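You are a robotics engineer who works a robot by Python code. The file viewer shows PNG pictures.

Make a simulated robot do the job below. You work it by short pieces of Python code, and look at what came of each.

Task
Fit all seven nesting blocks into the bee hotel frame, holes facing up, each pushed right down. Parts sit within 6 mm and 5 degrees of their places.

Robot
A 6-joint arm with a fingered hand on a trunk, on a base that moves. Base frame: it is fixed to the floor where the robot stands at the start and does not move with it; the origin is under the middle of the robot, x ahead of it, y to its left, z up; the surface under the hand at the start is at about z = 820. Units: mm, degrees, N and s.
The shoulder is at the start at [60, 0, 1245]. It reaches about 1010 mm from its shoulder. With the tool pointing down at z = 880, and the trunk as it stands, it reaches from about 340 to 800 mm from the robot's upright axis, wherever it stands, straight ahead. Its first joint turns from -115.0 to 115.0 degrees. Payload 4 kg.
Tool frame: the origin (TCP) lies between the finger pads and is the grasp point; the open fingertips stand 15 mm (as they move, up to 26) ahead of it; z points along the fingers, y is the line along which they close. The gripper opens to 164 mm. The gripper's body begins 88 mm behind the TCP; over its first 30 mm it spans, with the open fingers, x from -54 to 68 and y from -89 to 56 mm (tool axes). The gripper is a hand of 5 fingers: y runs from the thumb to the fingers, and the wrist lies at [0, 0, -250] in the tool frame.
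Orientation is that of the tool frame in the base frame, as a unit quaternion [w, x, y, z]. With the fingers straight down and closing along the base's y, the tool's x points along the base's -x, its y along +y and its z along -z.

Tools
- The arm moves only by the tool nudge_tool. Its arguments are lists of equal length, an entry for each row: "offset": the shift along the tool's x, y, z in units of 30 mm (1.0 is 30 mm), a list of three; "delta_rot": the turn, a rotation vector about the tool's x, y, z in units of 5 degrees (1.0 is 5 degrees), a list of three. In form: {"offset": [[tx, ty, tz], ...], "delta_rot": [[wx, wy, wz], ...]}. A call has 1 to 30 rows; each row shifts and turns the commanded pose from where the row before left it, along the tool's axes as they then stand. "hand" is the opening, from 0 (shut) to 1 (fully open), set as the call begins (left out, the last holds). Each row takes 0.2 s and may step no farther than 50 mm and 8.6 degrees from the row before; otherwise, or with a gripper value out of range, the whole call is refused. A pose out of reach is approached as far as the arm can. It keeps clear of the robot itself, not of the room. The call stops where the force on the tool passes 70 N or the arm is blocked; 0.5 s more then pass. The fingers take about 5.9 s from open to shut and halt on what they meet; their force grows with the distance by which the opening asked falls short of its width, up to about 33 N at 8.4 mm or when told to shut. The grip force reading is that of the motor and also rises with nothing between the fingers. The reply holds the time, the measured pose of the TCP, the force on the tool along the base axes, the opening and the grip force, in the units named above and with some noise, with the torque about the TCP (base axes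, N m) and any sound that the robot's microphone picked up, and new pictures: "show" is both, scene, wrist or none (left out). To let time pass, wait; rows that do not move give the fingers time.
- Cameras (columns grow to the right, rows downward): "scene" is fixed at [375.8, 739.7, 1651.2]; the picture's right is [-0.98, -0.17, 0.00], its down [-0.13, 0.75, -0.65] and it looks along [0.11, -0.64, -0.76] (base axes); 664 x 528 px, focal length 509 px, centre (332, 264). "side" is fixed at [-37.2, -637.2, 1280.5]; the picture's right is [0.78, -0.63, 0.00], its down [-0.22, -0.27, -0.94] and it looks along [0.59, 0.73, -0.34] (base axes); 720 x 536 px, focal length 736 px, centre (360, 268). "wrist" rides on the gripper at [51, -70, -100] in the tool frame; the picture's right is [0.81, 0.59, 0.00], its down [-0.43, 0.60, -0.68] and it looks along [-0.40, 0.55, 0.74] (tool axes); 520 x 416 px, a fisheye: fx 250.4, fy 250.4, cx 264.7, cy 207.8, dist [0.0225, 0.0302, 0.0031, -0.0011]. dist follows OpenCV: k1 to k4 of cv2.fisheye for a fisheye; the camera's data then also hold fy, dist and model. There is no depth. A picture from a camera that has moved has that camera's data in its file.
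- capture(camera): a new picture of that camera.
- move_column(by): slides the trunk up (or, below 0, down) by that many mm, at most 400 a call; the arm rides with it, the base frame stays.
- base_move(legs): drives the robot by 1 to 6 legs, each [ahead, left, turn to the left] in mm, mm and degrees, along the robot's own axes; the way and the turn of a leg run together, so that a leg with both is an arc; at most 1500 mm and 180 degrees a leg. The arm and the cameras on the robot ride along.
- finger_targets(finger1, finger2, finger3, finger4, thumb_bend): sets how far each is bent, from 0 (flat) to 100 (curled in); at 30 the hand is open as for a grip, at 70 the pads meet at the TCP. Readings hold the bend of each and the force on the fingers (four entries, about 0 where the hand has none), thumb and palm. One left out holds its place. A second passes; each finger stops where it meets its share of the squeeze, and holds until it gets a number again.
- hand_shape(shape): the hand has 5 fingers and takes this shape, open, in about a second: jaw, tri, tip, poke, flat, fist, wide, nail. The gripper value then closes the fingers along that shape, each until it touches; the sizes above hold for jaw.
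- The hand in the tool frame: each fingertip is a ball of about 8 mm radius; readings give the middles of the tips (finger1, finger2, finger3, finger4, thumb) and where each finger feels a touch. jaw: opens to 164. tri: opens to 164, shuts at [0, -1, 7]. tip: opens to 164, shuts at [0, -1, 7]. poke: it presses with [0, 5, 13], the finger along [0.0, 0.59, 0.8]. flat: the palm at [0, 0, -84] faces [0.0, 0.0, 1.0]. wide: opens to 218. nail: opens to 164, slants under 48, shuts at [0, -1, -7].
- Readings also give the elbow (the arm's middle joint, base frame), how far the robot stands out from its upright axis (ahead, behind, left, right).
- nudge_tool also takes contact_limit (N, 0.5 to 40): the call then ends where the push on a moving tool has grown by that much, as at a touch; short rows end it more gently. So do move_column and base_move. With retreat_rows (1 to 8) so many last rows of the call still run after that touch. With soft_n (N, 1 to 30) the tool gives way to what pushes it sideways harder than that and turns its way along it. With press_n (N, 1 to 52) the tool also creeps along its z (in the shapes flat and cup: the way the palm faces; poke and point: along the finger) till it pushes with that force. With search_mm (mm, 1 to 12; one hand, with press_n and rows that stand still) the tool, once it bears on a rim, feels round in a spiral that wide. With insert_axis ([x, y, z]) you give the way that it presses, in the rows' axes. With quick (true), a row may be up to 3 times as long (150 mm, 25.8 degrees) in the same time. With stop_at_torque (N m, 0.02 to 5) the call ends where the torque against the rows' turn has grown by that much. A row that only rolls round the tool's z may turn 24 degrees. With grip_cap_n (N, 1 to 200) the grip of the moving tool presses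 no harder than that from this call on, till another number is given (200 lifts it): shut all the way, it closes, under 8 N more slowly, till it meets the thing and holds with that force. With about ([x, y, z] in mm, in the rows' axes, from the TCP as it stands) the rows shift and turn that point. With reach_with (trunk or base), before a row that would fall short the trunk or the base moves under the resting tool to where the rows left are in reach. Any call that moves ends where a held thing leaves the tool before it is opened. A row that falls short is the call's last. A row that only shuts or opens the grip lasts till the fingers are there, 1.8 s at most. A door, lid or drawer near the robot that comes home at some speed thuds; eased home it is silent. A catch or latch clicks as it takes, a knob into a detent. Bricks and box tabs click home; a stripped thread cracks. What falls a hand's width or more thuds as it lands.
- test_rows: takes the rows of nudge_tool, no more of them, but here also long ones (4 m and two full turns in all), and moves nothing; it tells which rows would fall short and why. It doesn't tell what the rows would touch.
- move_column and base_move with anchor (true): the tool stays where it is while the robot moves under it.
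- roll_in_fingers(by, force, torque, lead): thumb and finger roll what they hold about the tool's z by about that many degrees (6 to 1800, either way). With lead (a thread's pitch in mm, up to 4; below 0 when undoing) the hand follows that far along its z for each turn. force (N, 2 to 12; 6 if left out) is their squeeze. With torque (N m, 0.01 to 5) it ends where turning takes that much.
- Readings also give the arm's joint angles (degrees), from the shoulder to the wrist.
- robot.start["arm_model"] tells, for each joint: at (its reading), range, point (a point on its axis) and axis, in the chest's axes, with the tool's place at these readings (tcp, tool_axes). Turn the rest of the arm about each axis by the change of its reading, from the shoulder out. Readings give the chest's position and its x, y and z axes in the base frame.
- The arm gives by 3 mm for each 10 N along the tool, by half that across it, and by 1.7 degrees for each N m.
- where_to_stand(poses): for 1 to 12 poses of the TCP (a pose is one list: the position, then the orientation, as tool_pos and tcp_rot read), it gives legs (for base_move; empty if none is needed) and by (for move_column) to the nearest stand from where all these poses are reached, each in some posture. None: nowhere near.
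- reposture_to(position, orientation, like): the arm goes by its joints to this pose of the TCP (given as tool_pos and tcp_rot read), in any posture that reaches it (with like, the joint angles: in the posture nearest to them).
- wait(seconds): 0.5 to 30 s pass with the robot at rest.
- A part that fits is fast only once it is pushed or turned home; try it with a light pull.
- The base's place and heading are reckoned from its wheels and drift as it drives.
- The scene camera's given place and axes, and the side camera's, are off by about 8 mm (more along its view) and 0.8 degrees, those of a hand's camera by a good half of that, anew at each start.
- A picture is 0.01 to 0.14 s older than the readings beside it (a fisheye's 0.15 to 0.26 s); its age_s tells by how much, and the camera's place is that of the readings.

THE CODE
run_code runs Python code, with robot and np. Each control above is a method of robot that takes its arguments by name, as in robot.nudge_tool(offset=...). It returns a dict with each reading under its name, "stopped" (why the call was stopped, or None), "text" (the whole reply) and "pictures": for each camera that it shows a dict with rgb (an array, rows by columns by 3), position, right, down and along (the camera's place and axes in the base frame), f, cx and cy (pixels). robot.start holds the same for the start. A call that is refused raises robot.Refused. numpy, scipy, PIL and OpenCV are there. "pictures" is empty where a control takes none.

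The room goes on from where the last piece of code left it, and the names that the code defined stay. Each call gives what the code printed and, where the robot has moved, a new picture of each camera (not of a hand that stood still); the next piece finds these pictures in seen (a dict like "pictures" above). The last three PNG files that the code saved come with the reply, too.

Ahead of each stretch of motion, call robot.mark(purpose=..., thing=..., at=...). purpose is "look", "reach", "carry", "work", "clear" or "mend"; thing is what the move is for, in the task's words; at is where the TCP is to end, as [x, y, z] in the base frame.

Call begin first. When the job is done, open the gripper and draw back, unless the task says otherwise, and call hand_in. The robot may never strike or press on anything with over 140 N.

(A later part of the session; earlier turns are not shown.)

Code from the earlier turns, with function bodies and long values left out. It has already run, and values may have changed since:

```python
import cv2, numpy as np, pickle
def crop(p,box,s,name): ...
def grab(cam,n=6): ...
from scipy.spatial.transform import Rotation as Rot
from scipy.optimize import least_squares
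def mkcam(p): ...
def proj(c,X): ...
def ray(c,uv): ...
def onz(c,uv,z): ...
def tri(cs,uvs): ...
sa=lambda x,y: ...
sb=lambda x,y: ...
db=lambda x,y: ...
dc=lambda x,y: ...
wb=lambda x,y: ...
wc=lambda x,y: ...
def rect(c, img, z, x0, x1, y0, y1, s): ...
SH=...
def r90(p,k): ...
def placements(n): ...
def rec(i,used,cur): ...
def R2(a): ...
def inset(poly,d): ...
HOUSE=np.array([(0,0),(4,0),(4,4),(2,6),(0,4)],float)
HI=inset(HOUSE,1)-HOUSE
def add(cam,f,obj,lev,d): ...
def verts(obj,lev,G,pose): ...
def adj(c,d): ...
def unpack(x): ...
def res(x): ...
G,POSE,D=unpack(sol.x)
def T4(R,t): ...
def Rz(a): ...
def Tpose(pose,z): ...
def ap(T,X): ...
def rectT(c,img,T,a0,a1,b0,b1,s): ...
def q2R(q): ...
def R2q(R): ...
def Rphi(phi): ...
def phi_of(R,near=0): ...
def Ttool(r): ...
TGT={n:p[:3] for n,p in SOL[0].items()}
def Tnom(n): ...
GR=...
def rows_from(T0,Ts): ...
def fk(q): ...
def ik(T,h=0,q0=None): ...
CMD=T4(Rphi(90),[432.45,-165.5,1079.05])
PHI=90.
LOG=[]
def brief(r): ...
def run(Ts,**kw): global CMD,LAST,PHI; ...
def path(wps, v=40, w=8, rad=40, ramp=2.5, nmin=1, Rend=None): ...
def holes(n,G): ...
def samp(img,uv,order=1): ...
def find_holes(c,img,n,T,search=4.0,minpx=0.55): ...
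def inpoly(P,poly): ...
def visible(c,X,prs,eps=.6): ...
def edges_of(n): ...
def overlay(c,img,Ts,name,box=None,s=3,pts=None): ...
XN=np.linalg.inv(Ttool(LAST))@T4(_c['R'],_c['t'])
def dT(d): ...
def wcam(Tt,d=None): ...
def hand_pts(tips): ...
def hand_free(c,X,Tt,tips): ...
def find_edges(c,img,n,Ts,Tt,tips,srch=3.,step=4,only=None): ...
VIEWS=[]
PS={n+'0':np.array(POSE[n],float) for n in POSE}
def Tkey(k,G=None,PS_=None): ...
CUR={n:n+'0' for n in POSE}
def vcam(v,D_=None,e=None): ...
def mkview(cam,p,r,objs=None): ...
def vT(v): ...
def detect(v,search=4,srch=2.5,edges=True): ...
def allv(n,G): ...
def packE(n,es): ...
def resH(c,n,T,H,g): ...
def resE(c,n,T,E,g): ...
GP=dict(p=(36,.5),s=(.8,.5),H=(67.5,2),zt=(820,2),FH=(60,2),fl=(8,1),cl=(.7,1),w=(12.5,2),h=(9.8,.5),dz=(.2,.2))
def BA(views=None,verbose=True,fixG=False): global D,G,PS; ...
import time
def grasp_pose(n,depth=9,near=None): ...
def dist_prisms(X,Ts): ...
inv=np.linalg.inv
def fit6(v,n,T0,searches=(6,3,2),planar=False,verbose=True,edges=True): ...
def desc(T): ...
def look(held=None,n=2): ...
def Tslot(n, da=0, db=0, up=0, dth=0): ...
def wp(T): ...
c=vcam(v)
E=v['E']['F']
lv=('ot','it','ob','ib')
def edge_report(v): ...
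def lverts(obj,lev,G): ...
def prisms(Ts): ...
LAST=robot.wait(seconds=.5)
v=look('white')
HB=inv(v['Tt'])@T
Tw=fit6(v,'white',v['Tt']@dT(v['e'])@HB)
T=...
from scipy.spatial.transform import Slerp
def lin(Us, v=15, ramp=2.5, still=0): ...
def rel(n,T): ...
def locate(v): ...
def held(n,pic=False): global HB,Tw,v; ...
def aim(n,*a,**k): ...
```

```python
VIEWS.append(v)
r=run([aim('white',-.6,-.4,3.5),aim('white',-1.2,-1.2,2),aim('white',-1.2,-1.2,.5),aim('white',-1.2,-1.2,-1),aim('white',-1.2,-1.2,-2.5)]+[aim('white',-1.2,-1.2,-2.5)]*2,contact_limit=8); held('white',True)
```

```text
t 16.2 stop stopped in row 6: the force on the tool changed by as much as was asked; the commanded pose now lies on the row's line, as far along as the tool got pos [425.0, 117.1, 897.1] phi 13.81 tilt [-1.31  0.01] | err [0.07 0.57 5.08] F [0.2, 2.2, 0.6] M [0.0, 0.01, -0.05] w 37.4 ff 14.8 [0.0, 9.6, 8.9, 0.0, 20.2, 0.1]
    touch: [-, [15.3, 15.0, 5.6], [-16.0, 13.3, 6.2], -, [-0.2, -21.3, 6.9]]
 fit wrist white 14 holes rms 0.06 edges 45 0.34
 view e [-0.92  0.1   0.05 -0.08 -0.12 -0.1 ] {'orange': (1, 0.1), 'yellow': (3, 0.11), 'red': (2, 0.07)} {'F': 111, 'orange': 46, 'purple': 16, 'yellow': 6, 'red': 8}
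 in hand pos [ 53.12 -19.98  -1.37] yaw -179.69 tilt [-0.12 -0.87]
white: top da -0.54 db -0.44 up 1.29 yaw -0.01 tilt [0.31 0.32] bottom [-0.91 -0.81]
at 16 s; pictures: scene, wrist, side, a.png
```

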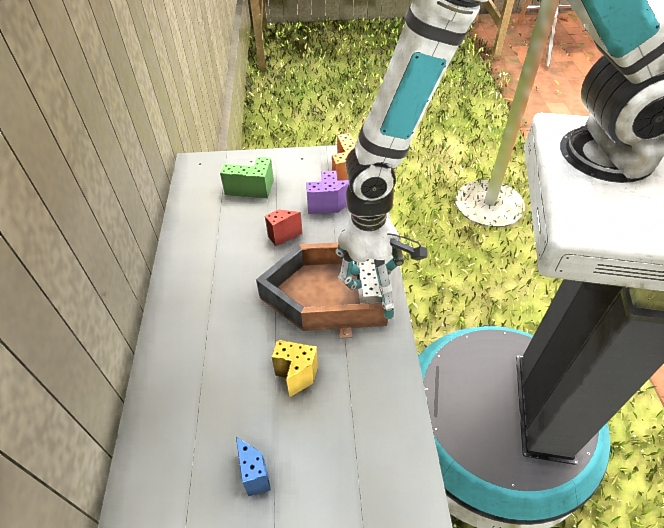

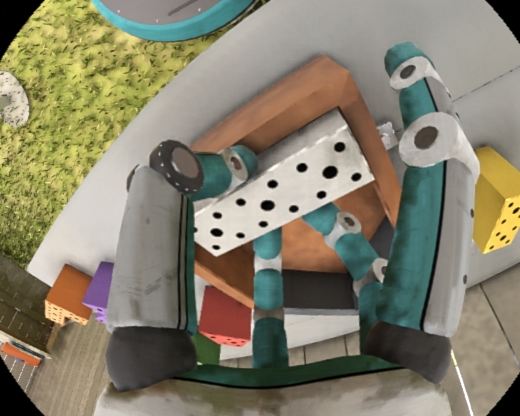

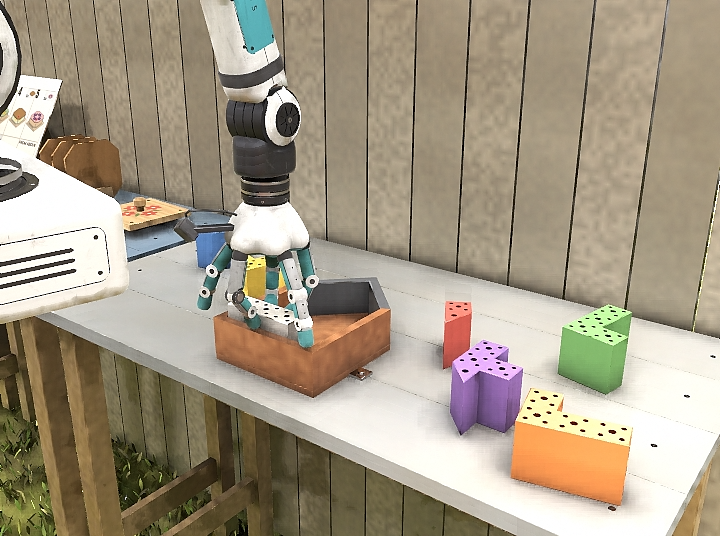

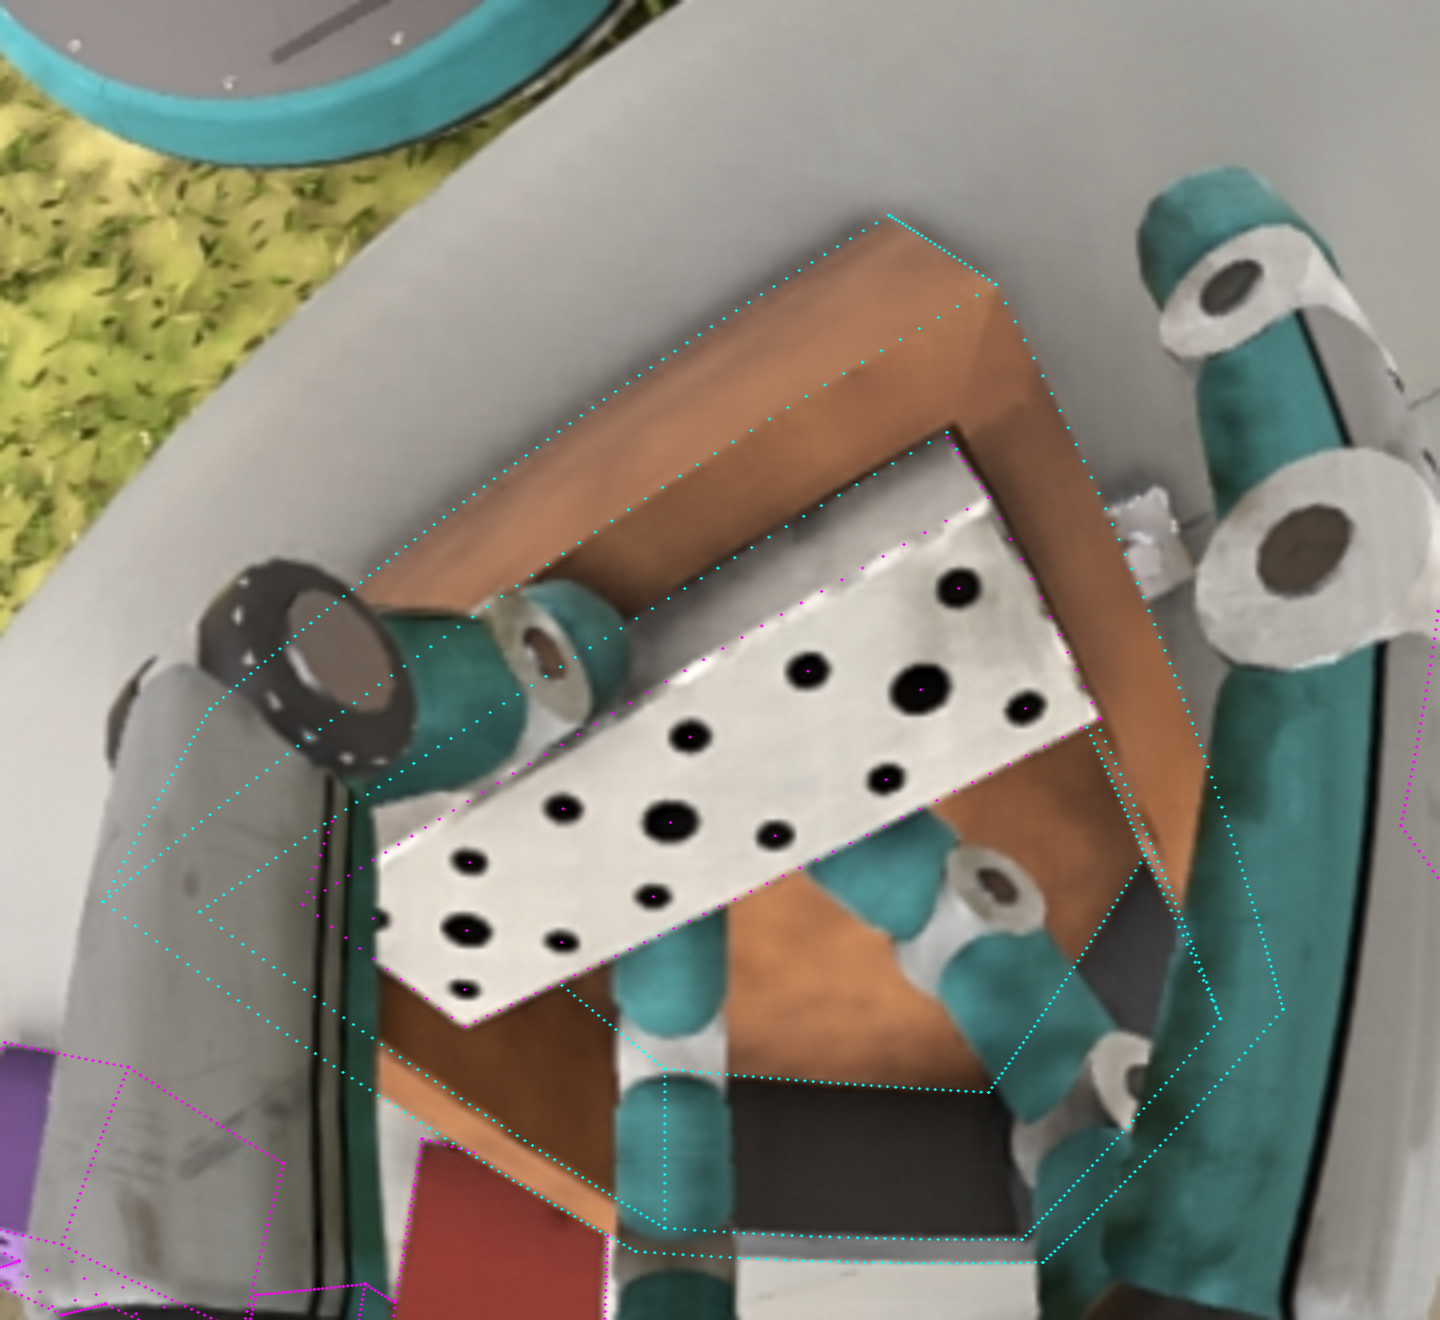

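```python
def run(Ts,**kw):
    global CMD,LAST,PHI
    off,rot=rows_from(CMD,Ts); T0=CMD
    r=robot.nudge_tool(offset=off,delta_rot=rot,**kw); LAST=r; LOG.append((Ts[-1],r))
    for U in Ts: PHI=phi_of(U[:3,:3],PHI)
    CMD=Ts[-1].copy(); brief(r)
    if r['stopped'] or 'press_n' in kw or 'soft_n' in kw: CMD=Ttool(r)
    return r
def up(T,dz): U=T.copy(); U[2,3]+=dz; return U
z=CMD[2,3]; CMD=LOG[-1][0].copy(); CMD[2,3]=z
VIEWS.append(v)
robot.mark(purpose='clear',thing='white nesting block',at=up(CMD,22)[:3,3].tolist())
r=run([CMD],hand=50/164)
r=run(lin([up(CMD,22)],still=1))
def settle_fit(n,Tguess,pic=True):
    global v,Tw
    v=look(n); v['held']=(n,inv(v['Tt'])@Tguess); locate(v); Tw=fit6(v,n,Tguess); print(rel(n,Tw)); v['held']=None
    for cam in ('scene','side'):
        vv=mkview(cam,grab(cam,2),LAST,v['objs']); T=fit6(vv,n,Tw,searches=(4,3,2))
        if T is not None: print('   ',rel(n,T))
    PS[n+'1']=np.array([Tw[0,3],Tw[1,3],np.arctan2(Tw[1,0],Tw[0,0])]); CUR[n]=n+'1'; v['objs']=dict(CUR); detect(v,3,2.5)
    if pic: overlay(vcam(v),v['rgb'],vT(v),'a.png',box=(100,0,460,330),s=4)
settle_fit('white',Tslot('white')); print(r['fingertips'])
```

```text
t 17.7 stop None pos [424.7, 116.9, 897.0] phi 13.97 tilt [-1.22 -0.07] | err [-0.23  0.37 -0.1 ] F [0.0, 0.0, 0.0] M [-0.02, 0.02, 0.0] w 51.4 ff 0.0 [0.0, 0.0, 0.0, 0.1, 0.0, 0.1]
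    mean force: [0.42, 0.49, 0.56]
t 18.7 stop None pos [426.6, 116.4, 918.4] phi 13.97 tilt [-1.22 -0.07] | err [ 1.67 -0.13 -0.7 ] F [0.2, -0.4, -1.1] M [0.04, -0.03, 0.02] w 50.9 ff 0.0 [0.1, 0.1, 0.1, 0.1, 0.0, 0.1]
 view e [ 0.22 -1.31  0.92 -0.17  0.01 -0.06] {'orange': (3, 0.08), 'red': (4, 0.16)} {'F': 188, 'orange': 38, 'red': 16}
 fit wrist white 15 holes rms 0.05 edges 62 0.40
white: top da -0.31 db -0.98 up 1.22 yaw -0.04 tilt [-0.01  0.13] bottom [-0.3  -1.13]
 fit scene white 15 holes rms 0.05 edges 19 0.44
    white: top da -2.92 db -0.43 up 4.07 yaw -0.09 tilt [0.3  0.02] bottom [-3.28 -0.46]
 fit side white 9 holes rms 0.07 edges 37 0.35
    white: top da 0.82 db -2.11 up 1.87 yaw 0.00 tilt [-0.13  0.18] bottom [ 0.98 -2.32]
[[111.5, -36.1, -11.1], [19.9, 25.6, 5.5], [-19.2, 25.2, 5.7], [-111.8, -36.4, -11.4], [0.1, -32.8, 6.3]]
at 19 s; pictures: scene, wrist, side, a.png
```

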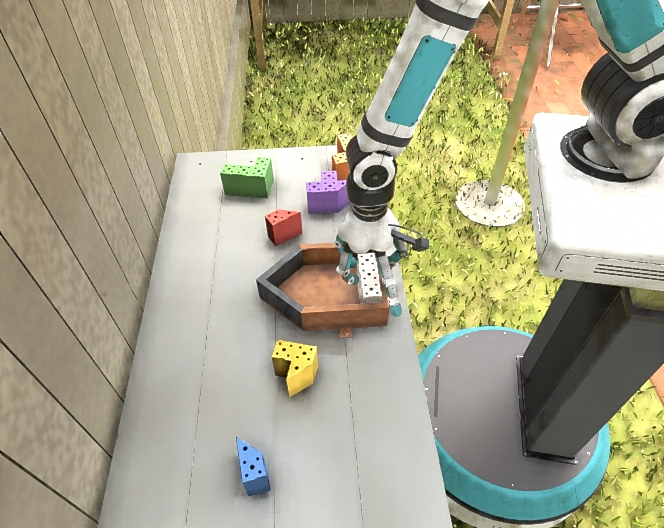

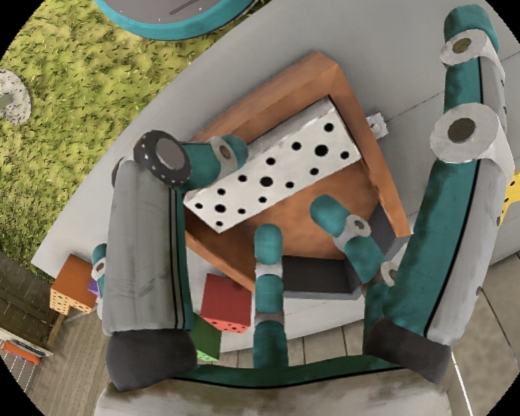

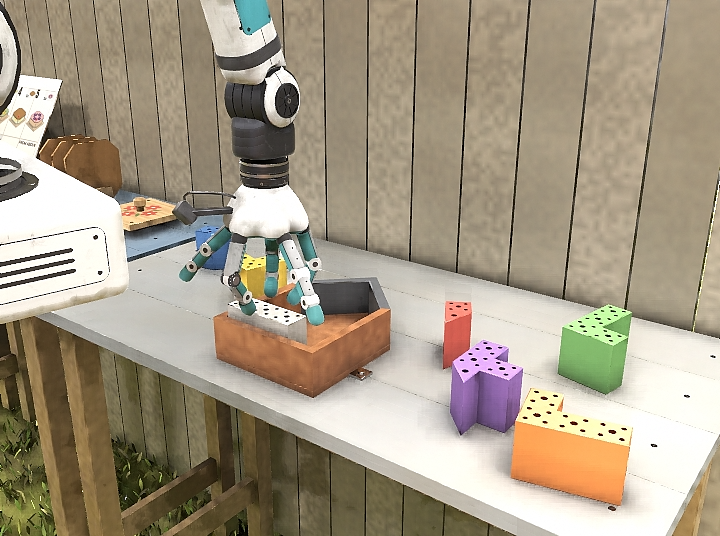

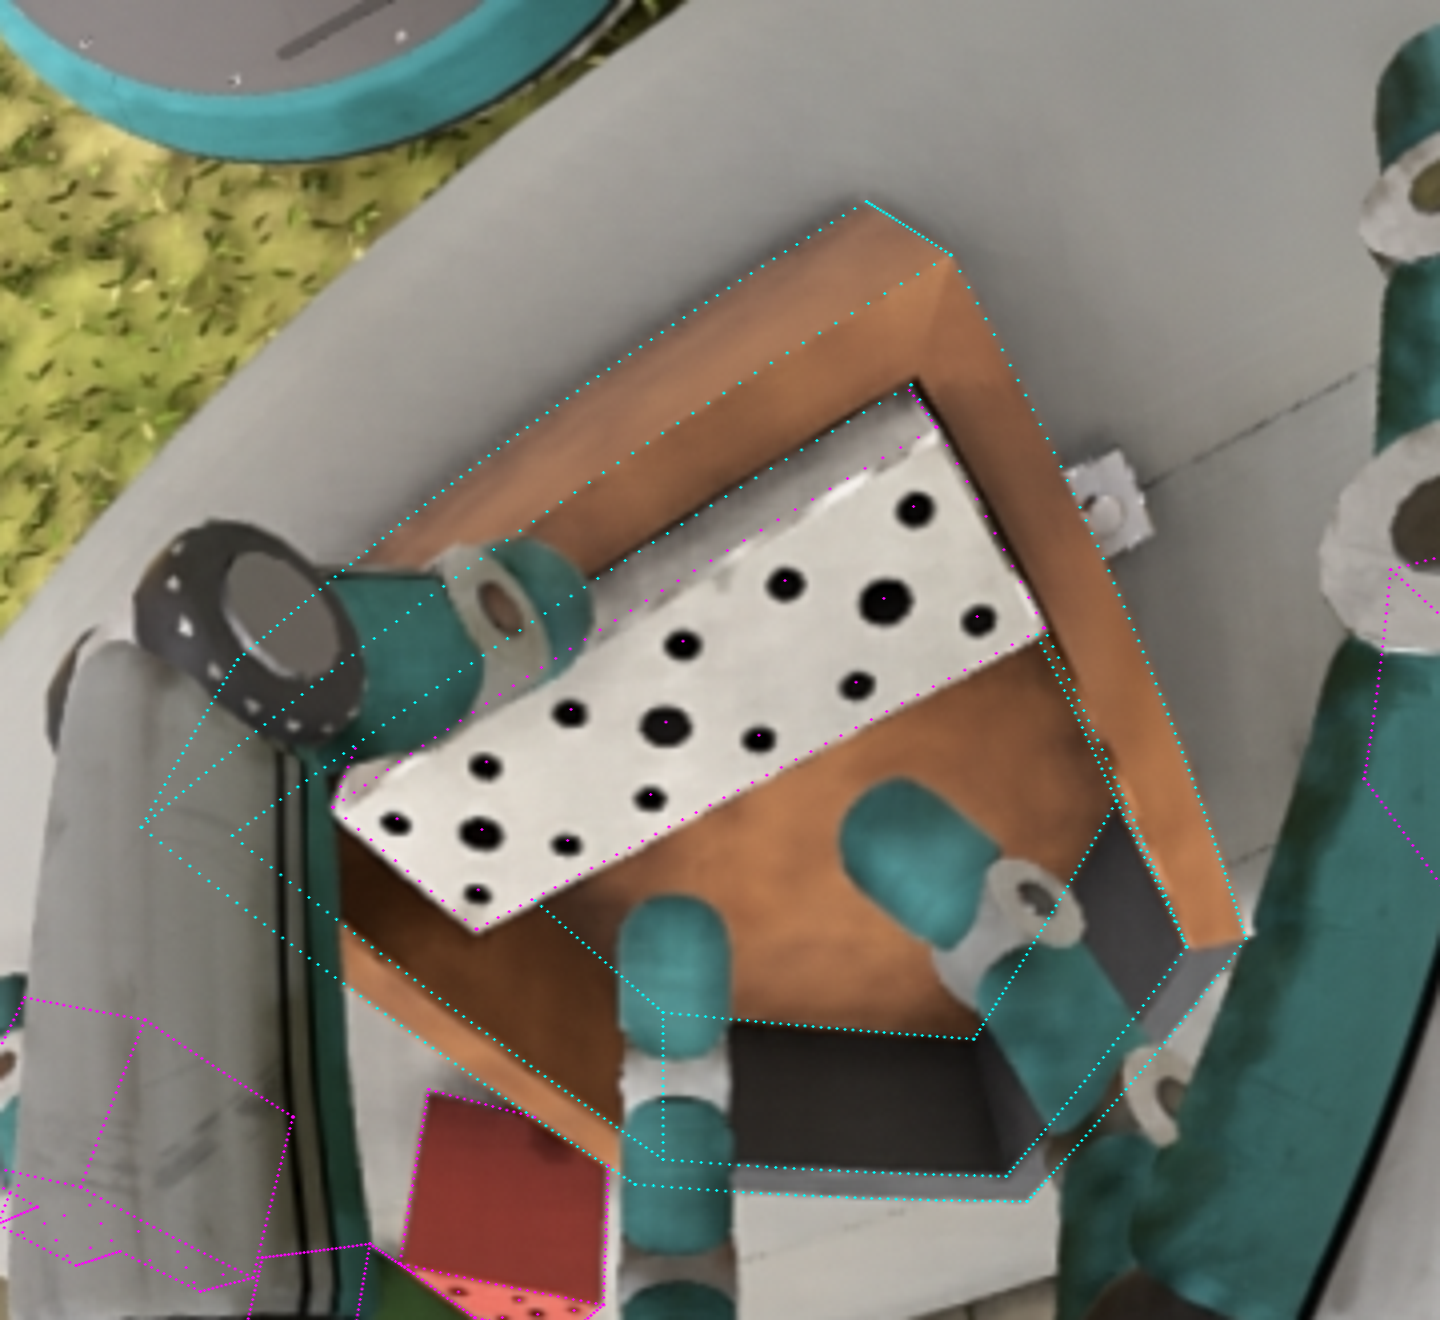

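```python
VIEWS.append(v)
for cam in ('scene','side'):
    vv=mkview(cam,grab(cam,2),LAST,{'white':'white1','F':'F0'}); detect(vv,3,2); vv['E'].pop('F',None); 
    hs=find_holes(vcam(vv),vv['img'],'white',Tkey('white1'),3); vv['H']={'white':(np.array([h[0] for h in hs]),np.array([h[1] for h in hs]))}; VIEWS.append(vv)
G['fb']=1.2; GP['fb']=(1,2)
def Tkey(k,G=None,PS_=None):
    G_=G or globals()['G']; p=(PS_ or PS)[k]
    return Tpose(p,G_['zt']+(G_['FH'] if k[0]=='F' else G_['H']+(0 if k[-1]=='0' else G_['fl']+G_['fb'])))
def Tslot(n,da=0,db=0,up=0,dth=0):
    cen=T4(np.eye(3),holes(n,G)[0].mean(0)*[1,1,0]); k,tx,ty=TGT[n]
    return Tkey('F0')@T4(Rz(k*np.pi/2),[tx*G['p']+da,ty*G['p']+db,G['fl']+G['fb']+G['H']-G['FH']+up])@cen@T4(Rz(np.radians(dth)),[0,0,0])@inv(cen)
t0=time.time(); BA(); print(time.time()-t0); print(rel('white',Tkey('white1')))
for vv in VIEWS:
    if vv['cam']=='wrist':
        d=inv(vv['Tt'])@vv['Tc']@inv(XN); print(vv['e'],np.r_[d[:3,3],np.degrees(Rot.from_matrix(d[:3,:3]).as_rotvec())])
for vv in VIEWS:
    if 'F' in vv['E']: edge_report(vv)
```

```text
scene [(178, 0.08), (578, 0.27), None] None
side [(162, 0.09), (886, 0.26), None] None
wrist [(58, 0.05), (455, 0.24), None] [-0.17 -0.29 -0.38  0.05  0.03 -0.02]
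wrist [(34, 0.07), (204, 0.29), (8, 1.12)] [0.57 0.1  0.28 0.02 0.07 0.06]
side [None, None, (8, 0.63)] None
wrist [(14, 0.12), (207, 0.36), None] [ 0.47  0.03 -0.22  0.    0.07  0.08]
wrist [(8, 0.06), (212, 0.29), None] [-0.09  1.42 -0.68  0.07 -0.15 -0.  ]
wrist [(12, 0.06), (187, 0.29), None] [-0.74 -0.   -0.11 -0.04 -0.05 -0.09]
wrist [(42, 0.08), (291, 0.28), None] [ 0.47 -1.26  1.   -0.15  0.05 -0.01]
scene [(30, 0.07), (20, 0.41), None] None
side [(12, 0.08), (39, 0.36), None] None
{'p': 35.87, 's': 0.53, 'H': 68.06, 'zt': 820.48, 'FH': 60.84, 'fl': 8.98, 'cl': 0.46, 'w': 13.45, 'h': 9.76, 'dz': 0.79, 'ch': 1.32, 'fb': 0.93}
{'scene': array([-1.26, -4.65,  9.04,  0.12, -0.44,  0.62]), 'side': array([-0.35, -3.16,  1.97, -0.36,  0.26, -0.04]), 'wrist': array([-4.03, -2.71,  1.62, -0.19,  0.12,  0.09])}
{'F0': ([393.8, 162.8], -76.4), 'blue0': ([556.3, 521.1], -155.4), 'green0': ([697.0, -143.8], -87.95), 'orange0': ([479.1, -248.0], -63.55), 'purple0': ([521.1, -122.1], -76.84), 'red0': ([665.5, -19.4], 133.79), 'white0': ([687.2, 67.9], -37.27), 'white1': ([392.8, 163.0], -76.42), 'yellow0': ([493.9, 316.6], -92.06)}
7.1889050006866455
white: top da -0.38 db -1.00 up 0.00 yaw -0.02 tilt [0. 0.] bottom [-0.38 -1.  ]
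[-0.17 -0.29 -0.38  0.05  0.03 -0.02] [-1.6   1.06  0.82  0.02 -0.11  0.  ]
[0.57 0.1  0.28 0.02 0.07 0.06] [ 0.49  0.11 -0.54  0.    0.    0.  ]
[ 0.47  0.03 -0.22  0.    0.07  0.08] [ 0.98 -0.36 -0.06 -0.05 -0.03  0.1 ]
[-0.09  1.42 -0.68  0.07 -0.15 -0.  ] [-0.42  0.97 -0.58  0.03 -0.14  0.06]
[-0.74 -0.   -0.11 -0.04 -0.05 -0.09] [-1.16  0.38  0.41 -0.11 -0.06  0.05]
[ 0.47 -1.26  1.   -0.15  0.05 -0.01] [ 1.25 -1.95 -0.62  0.05  0.05  0.15]
scene [('ot0ot1', 17, 0.03), ('ot0ob0', 4, -0.07), ('ot1ot2', 19, -0.01), ('ot2ot3', 11, 0.08), ('ot3ot4', 14, -0.18), ('ot3ob3', 4, 0.16), ('ot4ot0', 22, -0.16), ('ot4ob4', 3, -0.17), ('it0it1', 14, -0.47), ('it1it2', 17, -0.55), ('it2it3', 11, 0.24), ('it2ib2', 4, -0.13), ('it3it4', 11, 0.06), ('it4it0', 19, 0.17), ('ob3ob4', 13, 0.06), ('ob4ob0', 21, -0.01), ('ib0ib1', 5, -0.06), ('ib1ib2', 17, 0.08), ('ib2ib3', 8, 0.13)]
side [('ot0ot1', 26, 0.02), ('ot0ob0', 10, 0.04), ('ot1ot2', 22, -0.03), ('ot1ob1', 7, -0.06), ('ot2ot3', 8, 0.01), ('ot2ob2', 10, -0.07), ('ot3ot4', 20, 0.14), ('ot4ot0', 22, -0.02), ('it0it1', 22, 0.32), ('it1it2', 18, 0.22), ('it2it3', 7, 0.14), ('it3it4', 17, -0.03), ('it4it0', 19, 0.19), ('it4ib4', 8, 0.05), ('ob0ob1', 26, -0.24), ('ob1ob2', 21, -0.18), ('ib3ib4', 16, 0.04), ('ib4ib0', 9, -0.02)]
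wrist [('ot0ot1', 5, -0.09), ('ot1ot2', 22, -0.13), ('ot1ob1', 3, -0.25), ('ot2ot3', 8, -0.01), ('ot2ob2', 5, 0.01), ('ot3ot4', 12, 0.09), ('ot4ot0', 14, -0.06), ('it0it1', 12, -0.22), ('it1it2', 19, 0.03), ('it2it3', 7, 0.14), ('it3it4', 6, -0.57), ('it4it0', 14, -0.12), ('it4ib4', 4, 0.09), ('ob0ob1', 17, -0.11), ('ob1ob2', 18, -0.0), ('ib2ib3', 3, 0.15), ('ib3ib4', 11, 0.07), ('ib4ib0', 11, 0.01)]
wrist [('ot2ot3', 5, 0.13), ('ot3ob3', 8, 0.07), ('ob2ob3', 11, 0.03)]
wrist [('ot0ot1', 8, 0.5), ('ot0ob0', 4, 0.04), ('ot1ot2', 3, -0.32), ('ot2ot3', 10, 0.07), ('ot3ot4', 5, -0.16), ('ot4ot0', 27, -0.22), ('it0it1', 16, -0.87), ('it2it3', 10, 0.16), ('it3it4', 7, -1.77), ('it4it0', 16, 0.79), ('it4ib4', 5, -0.17), ('ob0ob1', 17, 0.14), ('ib2ib3', 3, 0.08), ('ib3ib4', 7, -0.14), ('ib4ib0', 7, 1.17)]
wrist [('ot0ot1', 9, 0.21), ('ot0ob0', 6, -0.0), ('ot1ot2', 8, -0.08), ('ot2ot3', 15, 0.05), ('ot4ot0', 10, -0.17), ('it0it1', 10, -1.4), ('it1it2', 9, -1.84), ('it2it3', 15, 0.27), ('it4it0', 15, 0.39), ('it4ib4', 1, 0.05), ('ob0ob1', 15, 0.43), ('ib2ib3', 11, -0.03), ('ib3ib4', 6, -0.1), ('ib4ib0', 8, -1.84)]
wrist [('ot0ot1', 7, 0.08), ('ot0ob0', 7, 0.1), ('ot1ot2', 6, -0.05), ('ot2ot3', 14, 0.1), ('ot4ot0', 10, -0.1), ('it0it1', 9, -1.76), ('it1it2', 8, -1.82), ('it2it3', 15, 0.35), ('it4it0', 2, 2.49), ('it4ib4', 1, 0.15), ('ob0ob1', 8, 0.51), ('ib2ib3', 11, -0.07), ('ib3ib4', 5, -0.05), ('ib4ib0', 8, 0.0)]
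wrist [('ot0ot1', 8, 0.18), ('ot0ob0', 6, 0.03), ('ot1ot2', 10, -0.16), ('ot2ot3', 17, 0.09), ('ot3ot4', 1, 0.02), ('ot4ot0', 28, -0.18), ('it0it1', 11, 0.13), ('it1it2', 11, -1.84), ('it2it3', 15, 0.26), ('it3it4', 3, 0.07), ('it4it0', 21, 0.44), ('it4ib4', 10, 0.07), ('ob0ob1', 13, 0.07), ('ib2ib3', 13, -0.04), ('ib3ib4', 4, -0.1), ('ib4ib0', 9, -1.86)]
at 19 s; pictures: none, as the robot has not moved
```

```python
SWEEP=np.array([[111.5,-36,-10.5],[105,-34,-5],[98.5,-31.6,0],[93,-30,3],[89,-29,5],[85,-28,7]])
def check_grasp(n):
    g=grasp_pose(n); T=T4(Rphi(g[3]),g[:3]); Ts={k:Tkey(CUR[k]) for k in CUR}
    print(n,g,'\n f1',dist_prisms(ap(T,SWEEP),Ts),'\n f4',dist_prisms(ap(T,SWEEP*[-1,1,1]),Ts))
for a in (52,56):
    GR['orange']=((a,16.5),-90); check_grasp('orange')
GR['green']=((16.5,51),180); check_grasp('green')
```

```text
orange [ 517.04 -287.24  886.53 -153.55] 
 f1 [(59.6, 'orange'), (52.3, 'orange'), (45.3, 'orange'), (39.5, 'orange'), (35.4, 'orange'), (31.3, 'orange')] 
 f4 [(11.5, 'purple'), (14.8, 'purple'), (21.4, 'purple'), (27.1, 'purple'), (31.3, 'purple'), (33.5, 'orange')]
orange [ 518.82 -290.82  886.53 -153.55] 
 f1 [(63.4, 'orange'), (56.1, 'orange'), (49.1, 'orange'), (43.4, 'orange'), (39.3, 'orange'), (35.1, 'orange')] 
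 f4 [(14.4, 'purple'), (18.7, 'purple'), (25.3, 'purple'), (31.0, 'purple'), (33.5, 'purple'), (29.5, 'orange')]
green [ 748.53 -158.47  886.53   92.05] 
 f1 [(61.6, 'green'), (54.6, 'green'), (48.0, 'green'), (42.5, 'green'), (38.5, 'green'), (34.5, 'green')] 
 f4 [(58.6, 'green'), (51.3, 'green'), (44.3, 'green'), (38.6, 'green'), (34.5, 'green'), (30.3, 'green')]
at 19 s; pictures: none, as the robot has not moved
```

```python
GR['orange']=((54,16.5),-90); g=grasp_pose('orange'); g0=np.r_[CMD[:3,3],PHI]
robot.mark(purpose='reach',thing='orange nesting block',at=g[:3].tolist())
Ts=path([np.r_[g0[:2],950,g0[3]],np.r_[g[:2],950,g[3]],g+[0,0,30,0]],v=32,w=8.4,rad=60,ramp=3); print(len(Ts))
r=run(Ts+[Ts[-1]])
def prelook(n,pic=True):
    global v
    v=look(); locate(v); print(' TCP in block',ap(inv(Tkey(CUR[n])),(v['Tt']@dT(v['e']))[:3,3])); print(' tips',dist_prisms(ap(up(v['Tt']@dT(v['e']),-30),v['tips']),vT(v)))
    if pic: overlay(vcam(v),v['rgb'],vT(v),'a.png',s=2)
    VIEWS.append(v)
prelook('orange')
```

```text
23
t 24.3 stop None pos [519.4, -288.3, 914.1] phi -153.09 tilt [-0.16 -0.04] | err [ 1.47  0.73 -2.43] F [0.1, 0.7, -0.7] M [-0.01, 0.01, -0.01] w 50.9 ff 0.1 [0.0, 0.0, 0.0, 0.1, 0.0, 0.0]
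 view e [ 2.41 -0.18 -2.09  0.03  0.01 -0.02] {'orange': (13, 0.06), 'white': (2, 0.1), 'purple': (15, 0.05)} {'F': 67, 'orange': 126, 'white': 25, 'purple': 118, 'red': 14}
 TCP in block [[56.41 18.35 27.65]]
 tips [(64.4, 'orange'), (7.7, 'orange'), (7.6, 'orange'), (14.4, 'purple'), (15.8, 'orange')]
at 24 s; pictures: scene, wrist, side, a.png
```

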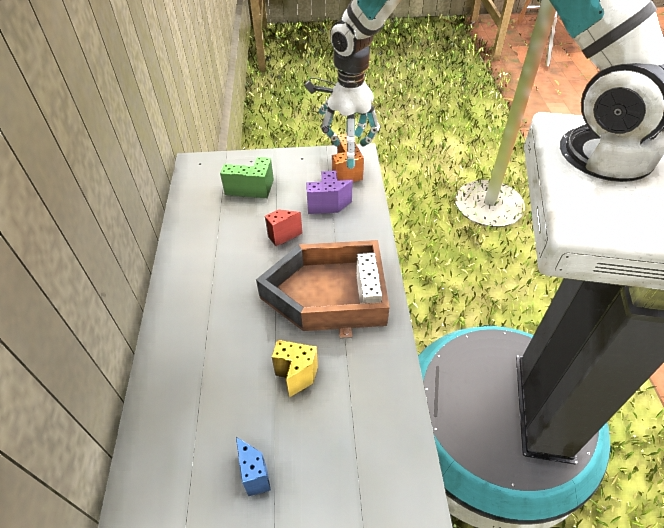

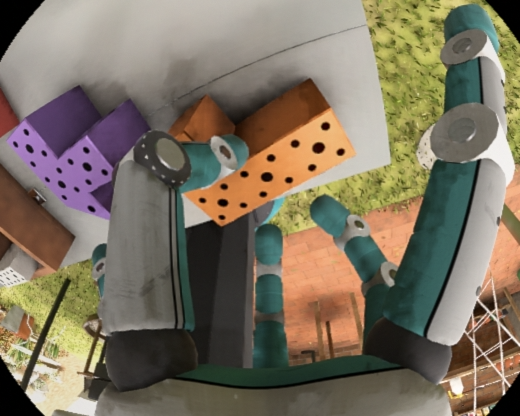

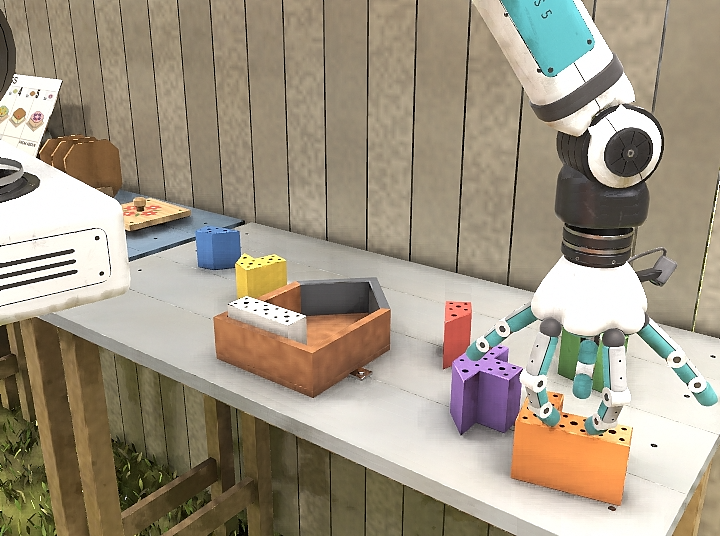

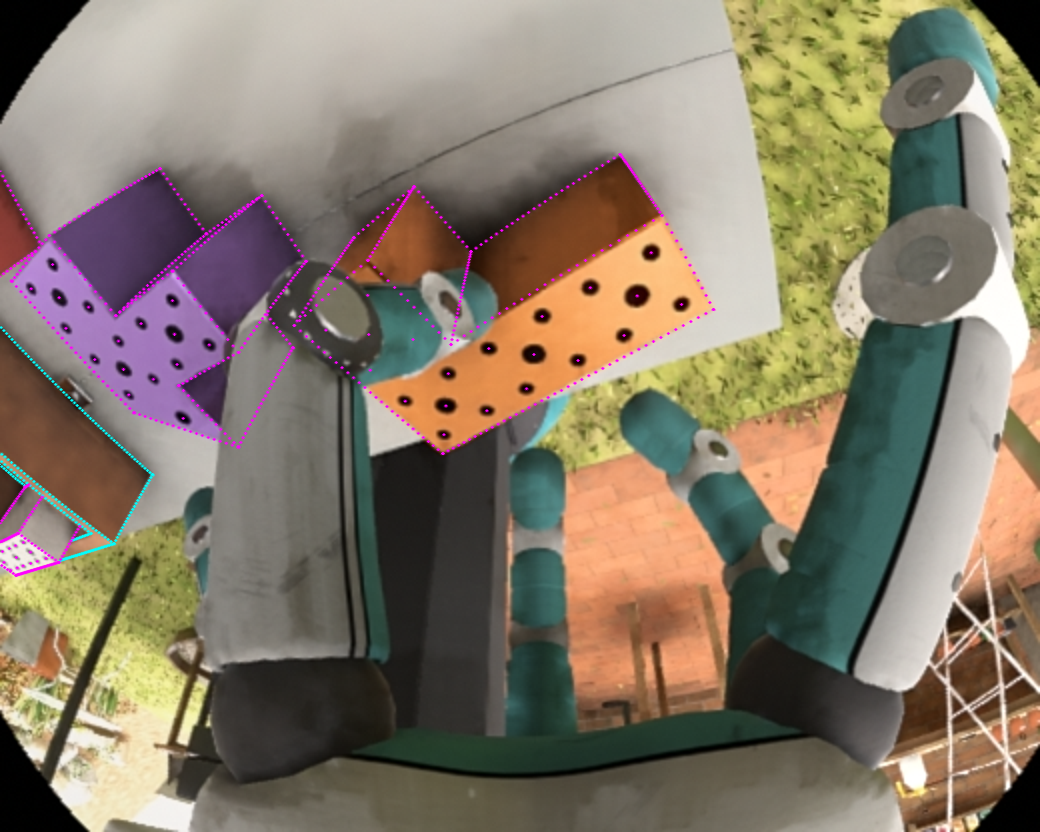

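```python
BA()
def real(v): return v['Tt']@dT(v['e'])
print(ap(inv(Tkey('orange0')),real(v)[:3,3]), real(v)[:3,3]-CMD[:3,3], (inv(v['Tt'])@v['Tc']@inv(XN))[:3,3])
def to_grasp(n,depth=9):
    g=grasp_pose(n,depth); U=T4(Rphi(g[3]),g[:3]); U[:3,3]-=real(v)[:3,3]-CMD[:3,3]; return U
U=to_grasp('orange'); print(U[:3,3]-CMD[:3,3])
r=run(lin([up(U,22),U],v=10),hand=56/164)
r=run([CMD],hand=27/164); print(r['fingertips'],r['bend'])
HB=inv(Ttool(r))@Tkey('orange0'); held('orange'); print(desc(inv(Tkey('orange0'))@Tw))
```

```text
scene [(178, 0.08), (578, 0.27), None] None
side [(162, 0.09), (886, 0.27), None] None
wrist [(58, 0.05), (455, 0.24), None] [-0.24  0.4   0.03  0.04  0.03 -0.01]
wrist [(34, 0.08), (204, 0.3), (8, 1.72)] [ 0.47 -0.01  0.59  0.    0.06  0.07]
side [None, None, (8, 0.63)] None
wrist [(14, 0.12), (207, 0.37), None] [ 0.46 -0.    0.01  0.01  0.08  0.08]
wrist [(8, 0.07), (212, 0.3), None] [-0.09  1.37 -0.42  0.06 -0.16  0.  ]
wrist [(12, 0.07), (187, 0.3), None] [-0.73 -0.04  0.14 -0.04 -0.05 -0.08]
wrist [(42, 0.08), (291, 0.28), None] [ 0.49 -1.29  1.26 -0.15  0.05 -0.01]
scene [(30, 0.07), (20, 0.4), None] None
side [(12, 0.07), (39, 0.36), None] None
wrist [(60, 0.05), (350, 0.42), None] [ 0.88  0.07 -1.8   0.02  0.01 -0.01]
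{'p': 35.86, 's': 0.55, 'H': 67.96, 'zt': 820.51, 'FH': 60.77, 'fl': 8.92, 'cl': 0.43, 'w': 13.45, 'h': 9.75, 'dz': 0.79, 'ch': 1.27, 'fb': 1.01}
{'scene': array([-2.19, -4.31,  9.34,  0.12, -0.38,  0.68]), 'side': array([-1.95, -3.06,  2.93, -0.36,  0.33, -0.01]), 'wrist': array([-3.43, -2.76,  1.34, -0.18,  0.07,  0.14])}
{'F0': ([393.8, 163.4], -76.47), 'blue0': ([556.6, 521.3], -155.47), 'green0': ([696.3, -143.4], -88.03), 'orange0': ([478.5, -247.3], -63.63), 'purple0': ([520.6, -121.5], -76.85), 'red0': ([665.1, -19.0], 133.7), 'white0': ([686.9, 68.2], -37.34), 'white1': ([392.8, 163.6], -76.5), 'yellow0': ([494.0, 317.0], -92.13)}
[[55.84 18.39 27.43]] [ 1.81 -0.08 -0.63] [-0.77 -0.42 -0.37]
[ -2.51   0.81 -29.43]
t 25.8 stop None pos [517.0, -288.6, 885.0] phi -153.44 tilt [-0.26  0.02] | err [ 1.58 -0.37 -2.1 ] F [-0.9, 0.1, -1.1] M [0.03, -0.02, 0.0] w 57.2 ff 0.1 [0.0, 0.1, 0.0, 0.0, 0.0, 0.0]
t 27.1 stop None pos [517.6, -286.7, 885.6] phi -153.44 tilt [-0.26  0.02] | err [ 2.18  1.53 -1.5 ] F [0.5, 0.9, 0.0] M [0.04, -0.05, -0.03] w 39.3 ff 15.1 [0.1, 5.8, 6.4, 0.1, 12.4, 0.0]
    mean force: [0.02, -0.11, -0.07]
    touch: [-, [12.6, 16.2, 3.8], [-12.7, 16.0, 5.1], -, [0.2, -19.1, 5.0]]
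[[103.3, -34.0, -2.5], [12.5, 21.4, 6.1], [-13.2, 21.2, 4.9], [-102.7, -33.5, -3.2], [-0.2, -25.5, 4.5]] [14.0, 62.0, 62.0, 14.0, 61.0]
 fit wrist orange 14 holes rms 0.04 edges 120 0.36
 view e [ 0.1  -0.31 -0.25 -0.04  0.05  0.12] {'purple': (13, 0.04)} {'F': 51, 'white': 14, 'purple': 142}
 in hand pos [-52.57  17.18  -2.7 ] yaw -0.07 tilt [-0.66  0.17]
orange: top da 358.26 db -21.63 up -9.29 yaw -167.01 tilt [-0.58 -0.04] bottom [358.95 -21.58]
pos [0.28 0.62 0.24] yaw 0.15 tilt [-0.58  0.09]
at 27 s; pictures: scene, wrist, side
```

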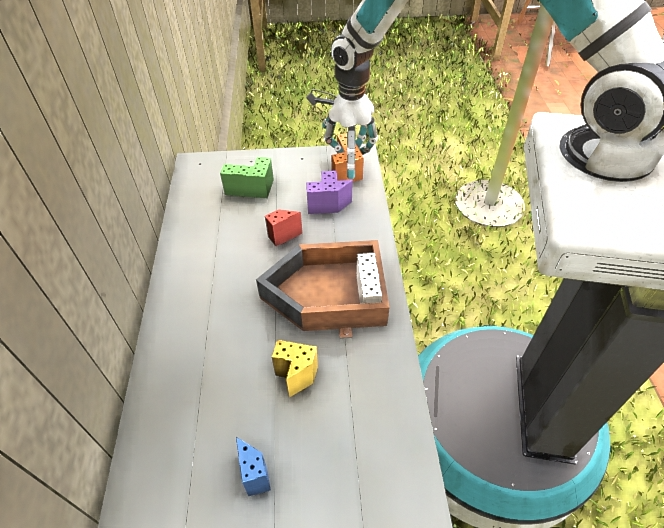

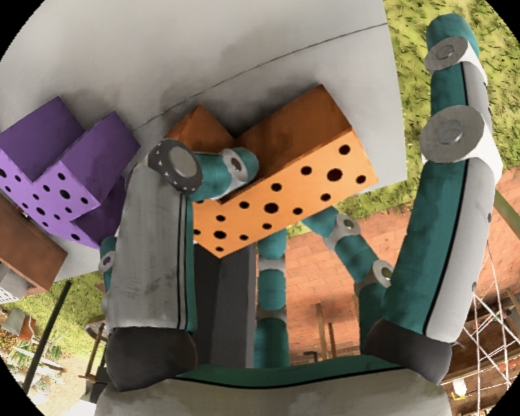

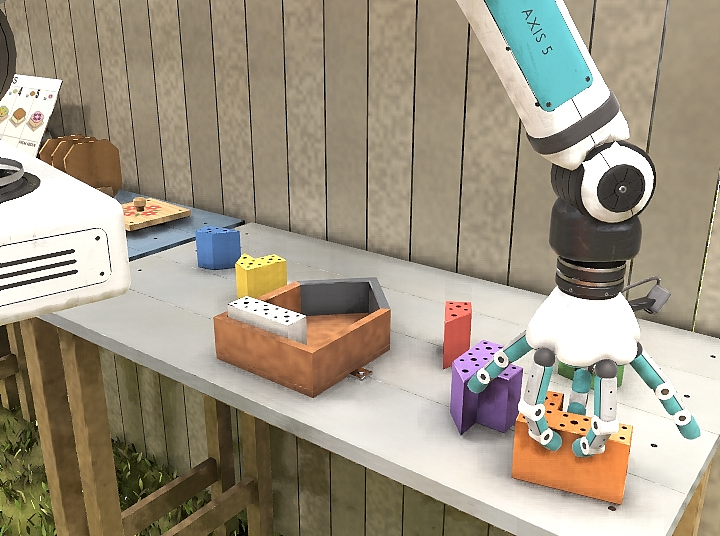

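```python
def carry(n,da,db,h,zc=984):
    U=Tslot(n,da,db,h)@inv(HB); u=wp(U); g0=np.r_[CMD[:3,3],PHI]
    robot.mark(purpose='carry',thing=n+' nesting block',at=(Tslot(n)@inv(HB))[:3,3].tolist())
    Ts=path([np.r_[g0[:2],zc,g0[3]],np.r_[u[:2],zc,u[3]],u],v=32,w=8.5,rad=28,ramp=3); Ts+=[Ts[-1]]*2; print(len(Ts),u)
    if len(Ts)>30: run(Ts[:len(Ts)-30]); Ts=Ts[len(Ts)-30:]
    r=run(Ts); print(r['fingertips']); held(n,True)
carry('orange',2.5,4,75,988)
```

```text
27 [472.59  86.37 970.04  13.46]
t 33.5 stop None pos [473.4, 86.6, 967.8] phi 13.49 tilt [0.03 0.41] | err [ 0.81  0.23 -2.24] F [-0.4, -0.3, -1.2] M [0.01, -0.01, -0.01] w 37.2 ff 15.4 [0.0, 7.5, 8.2, 0.0, 15.6, 0.1]
    mean force: [-0.01, -0.2, -2.02]
    touch: [-, [15.1, 14.0, 5.9], [-14.5, 14.1, 5.6], -, [-0.1, -20.2, 5.8]]
[[89.5, -29.3, 4.7], [15.2, 20.3, 4.9], [-14.5, 19.3, 5.1], [-90.5, -28.7, 5.2], [0.6, -25.7, 5.8]]
 fit wrist orange 14 holes rms 0.05 edges 103 0.28
 view e [ 0.41 -0.76 -0.84 -0.06 -0.16 -0.1 ] {'white': (14, 0.17), 'yellow': (4, 0.03), 'red': (5, 0.11)} {'F': 151, 'green': 9, 'white': 82, 'purple': 18, 'yellow': 24, 'red': 15}
 in hand pos [-53.21  14.93  -0.85] yaw 0.65 tilt [-2.05 -0.72]
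orange: top da 2.44 db 2.42 up 72.29 yaw -0.58 tilt [ 2.28 -0.91] bottom [-0.27  3.49]
at 33 s; pictures: scene, wrist, side, a.png
```

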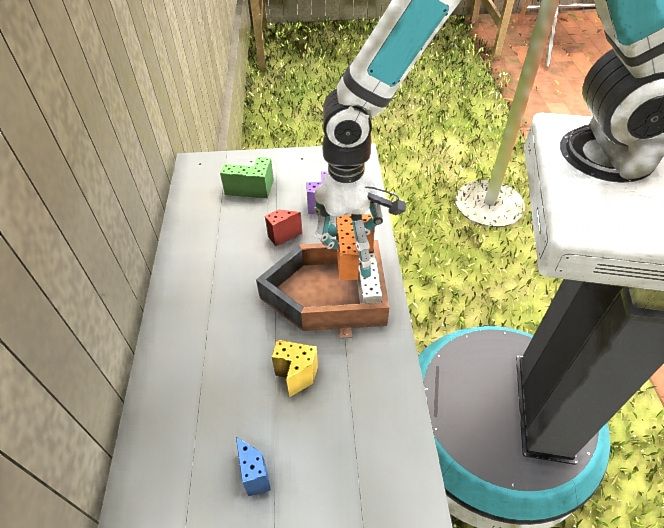

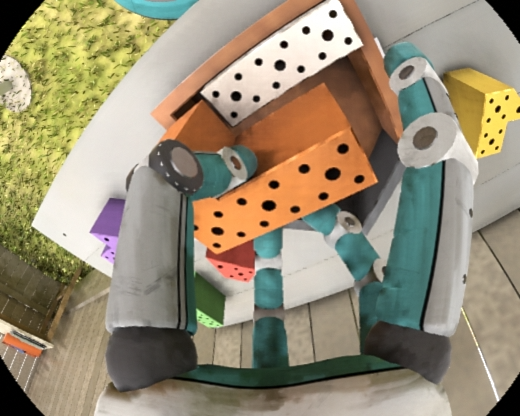

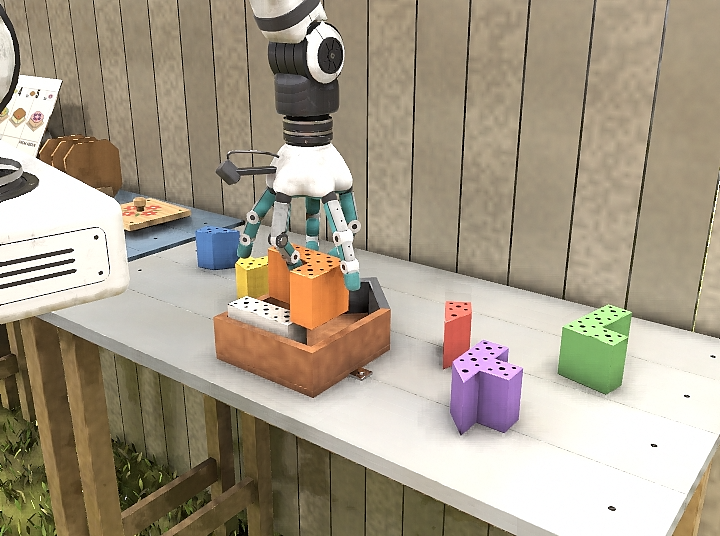

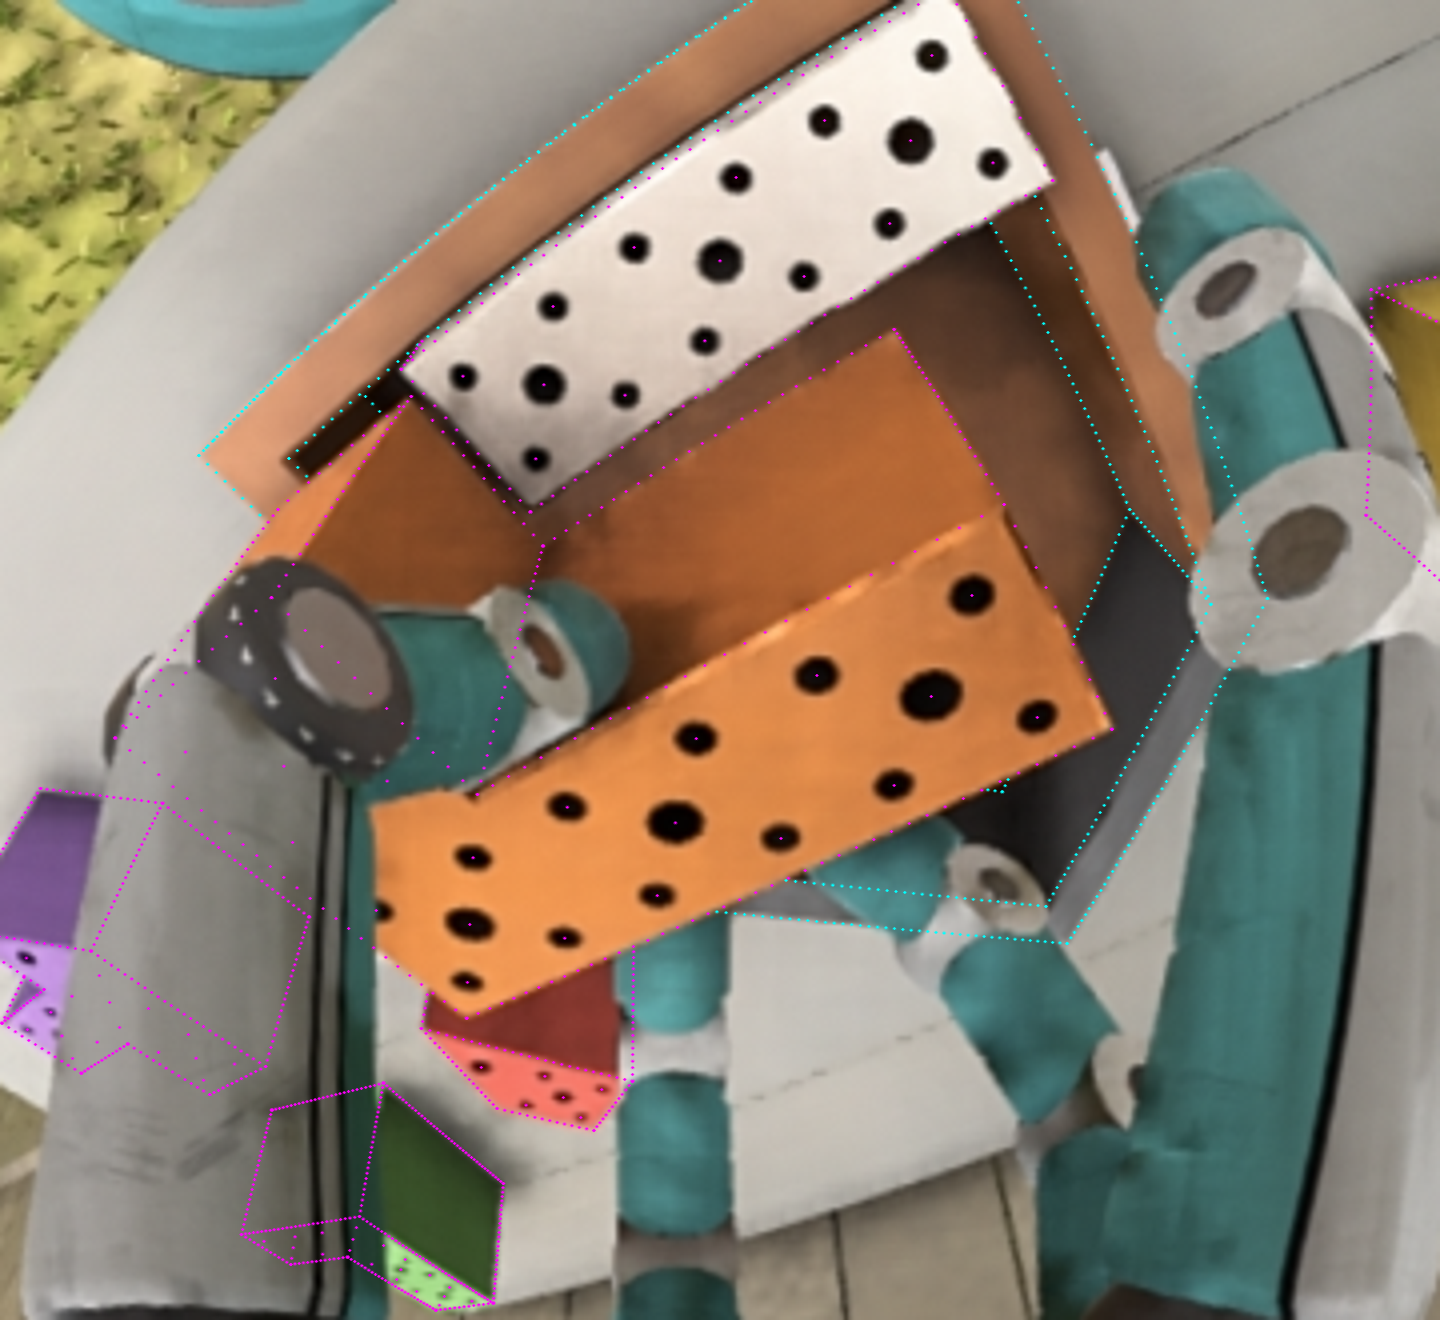

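```python
VIEWS.append(v)
r=run([aim('orange',1.2,2.7,71),aim('orange',1,2.5,69)]+[aim('orange',.6,2.2,h) for h in (65,60.5,56.5,55,55,55)],contact_limit=4); held('orange',True)
```

```text
t 35.2 stop None pos [471.9, 88.6, 950.5] phi 13.95 tilt [-0.53 -2.35] | err [ 0.06  0.43 -1.77] F [0.6, 0.2, -2.4] M [0.05, -0.04, -0.01] w 37.6 ff 15.2 [0.1, 7.8, 8.6, 0.1, 16.4, 0.1]
    mean force: [0.06, -0.25, -1.94]
    touch: [-, [16.8, 13.6, 6.1], [-14.9, 14.2, 6.0], -, [-0.4, -20.9, 6.8]]
 fit wrist orange 14 holes rms 0.04 edges 73 0.30
 view e [-0.27 -0.01 -1.56 -0.03 -0.04 -0.11] {'white': (15, 0.11), 'yellow': (1, 0.1), 'red': (4, 0.1)} {'F': 96, 'green': 8, 'white': 63, 'purple': 17, 'yellow': 25, 'red': 12}
 in hand pos [-53.19  14.97  -0.71] yaw 0.61 tilt [-2.16 -0.65]
orange: top da 0.77 db 2.34 up 56.29 yaw -0.08 tilt [-0.04  0.41] bottom [0.82 1.85]
at 35 s; pictures: scene, wrist, side, a.png
```

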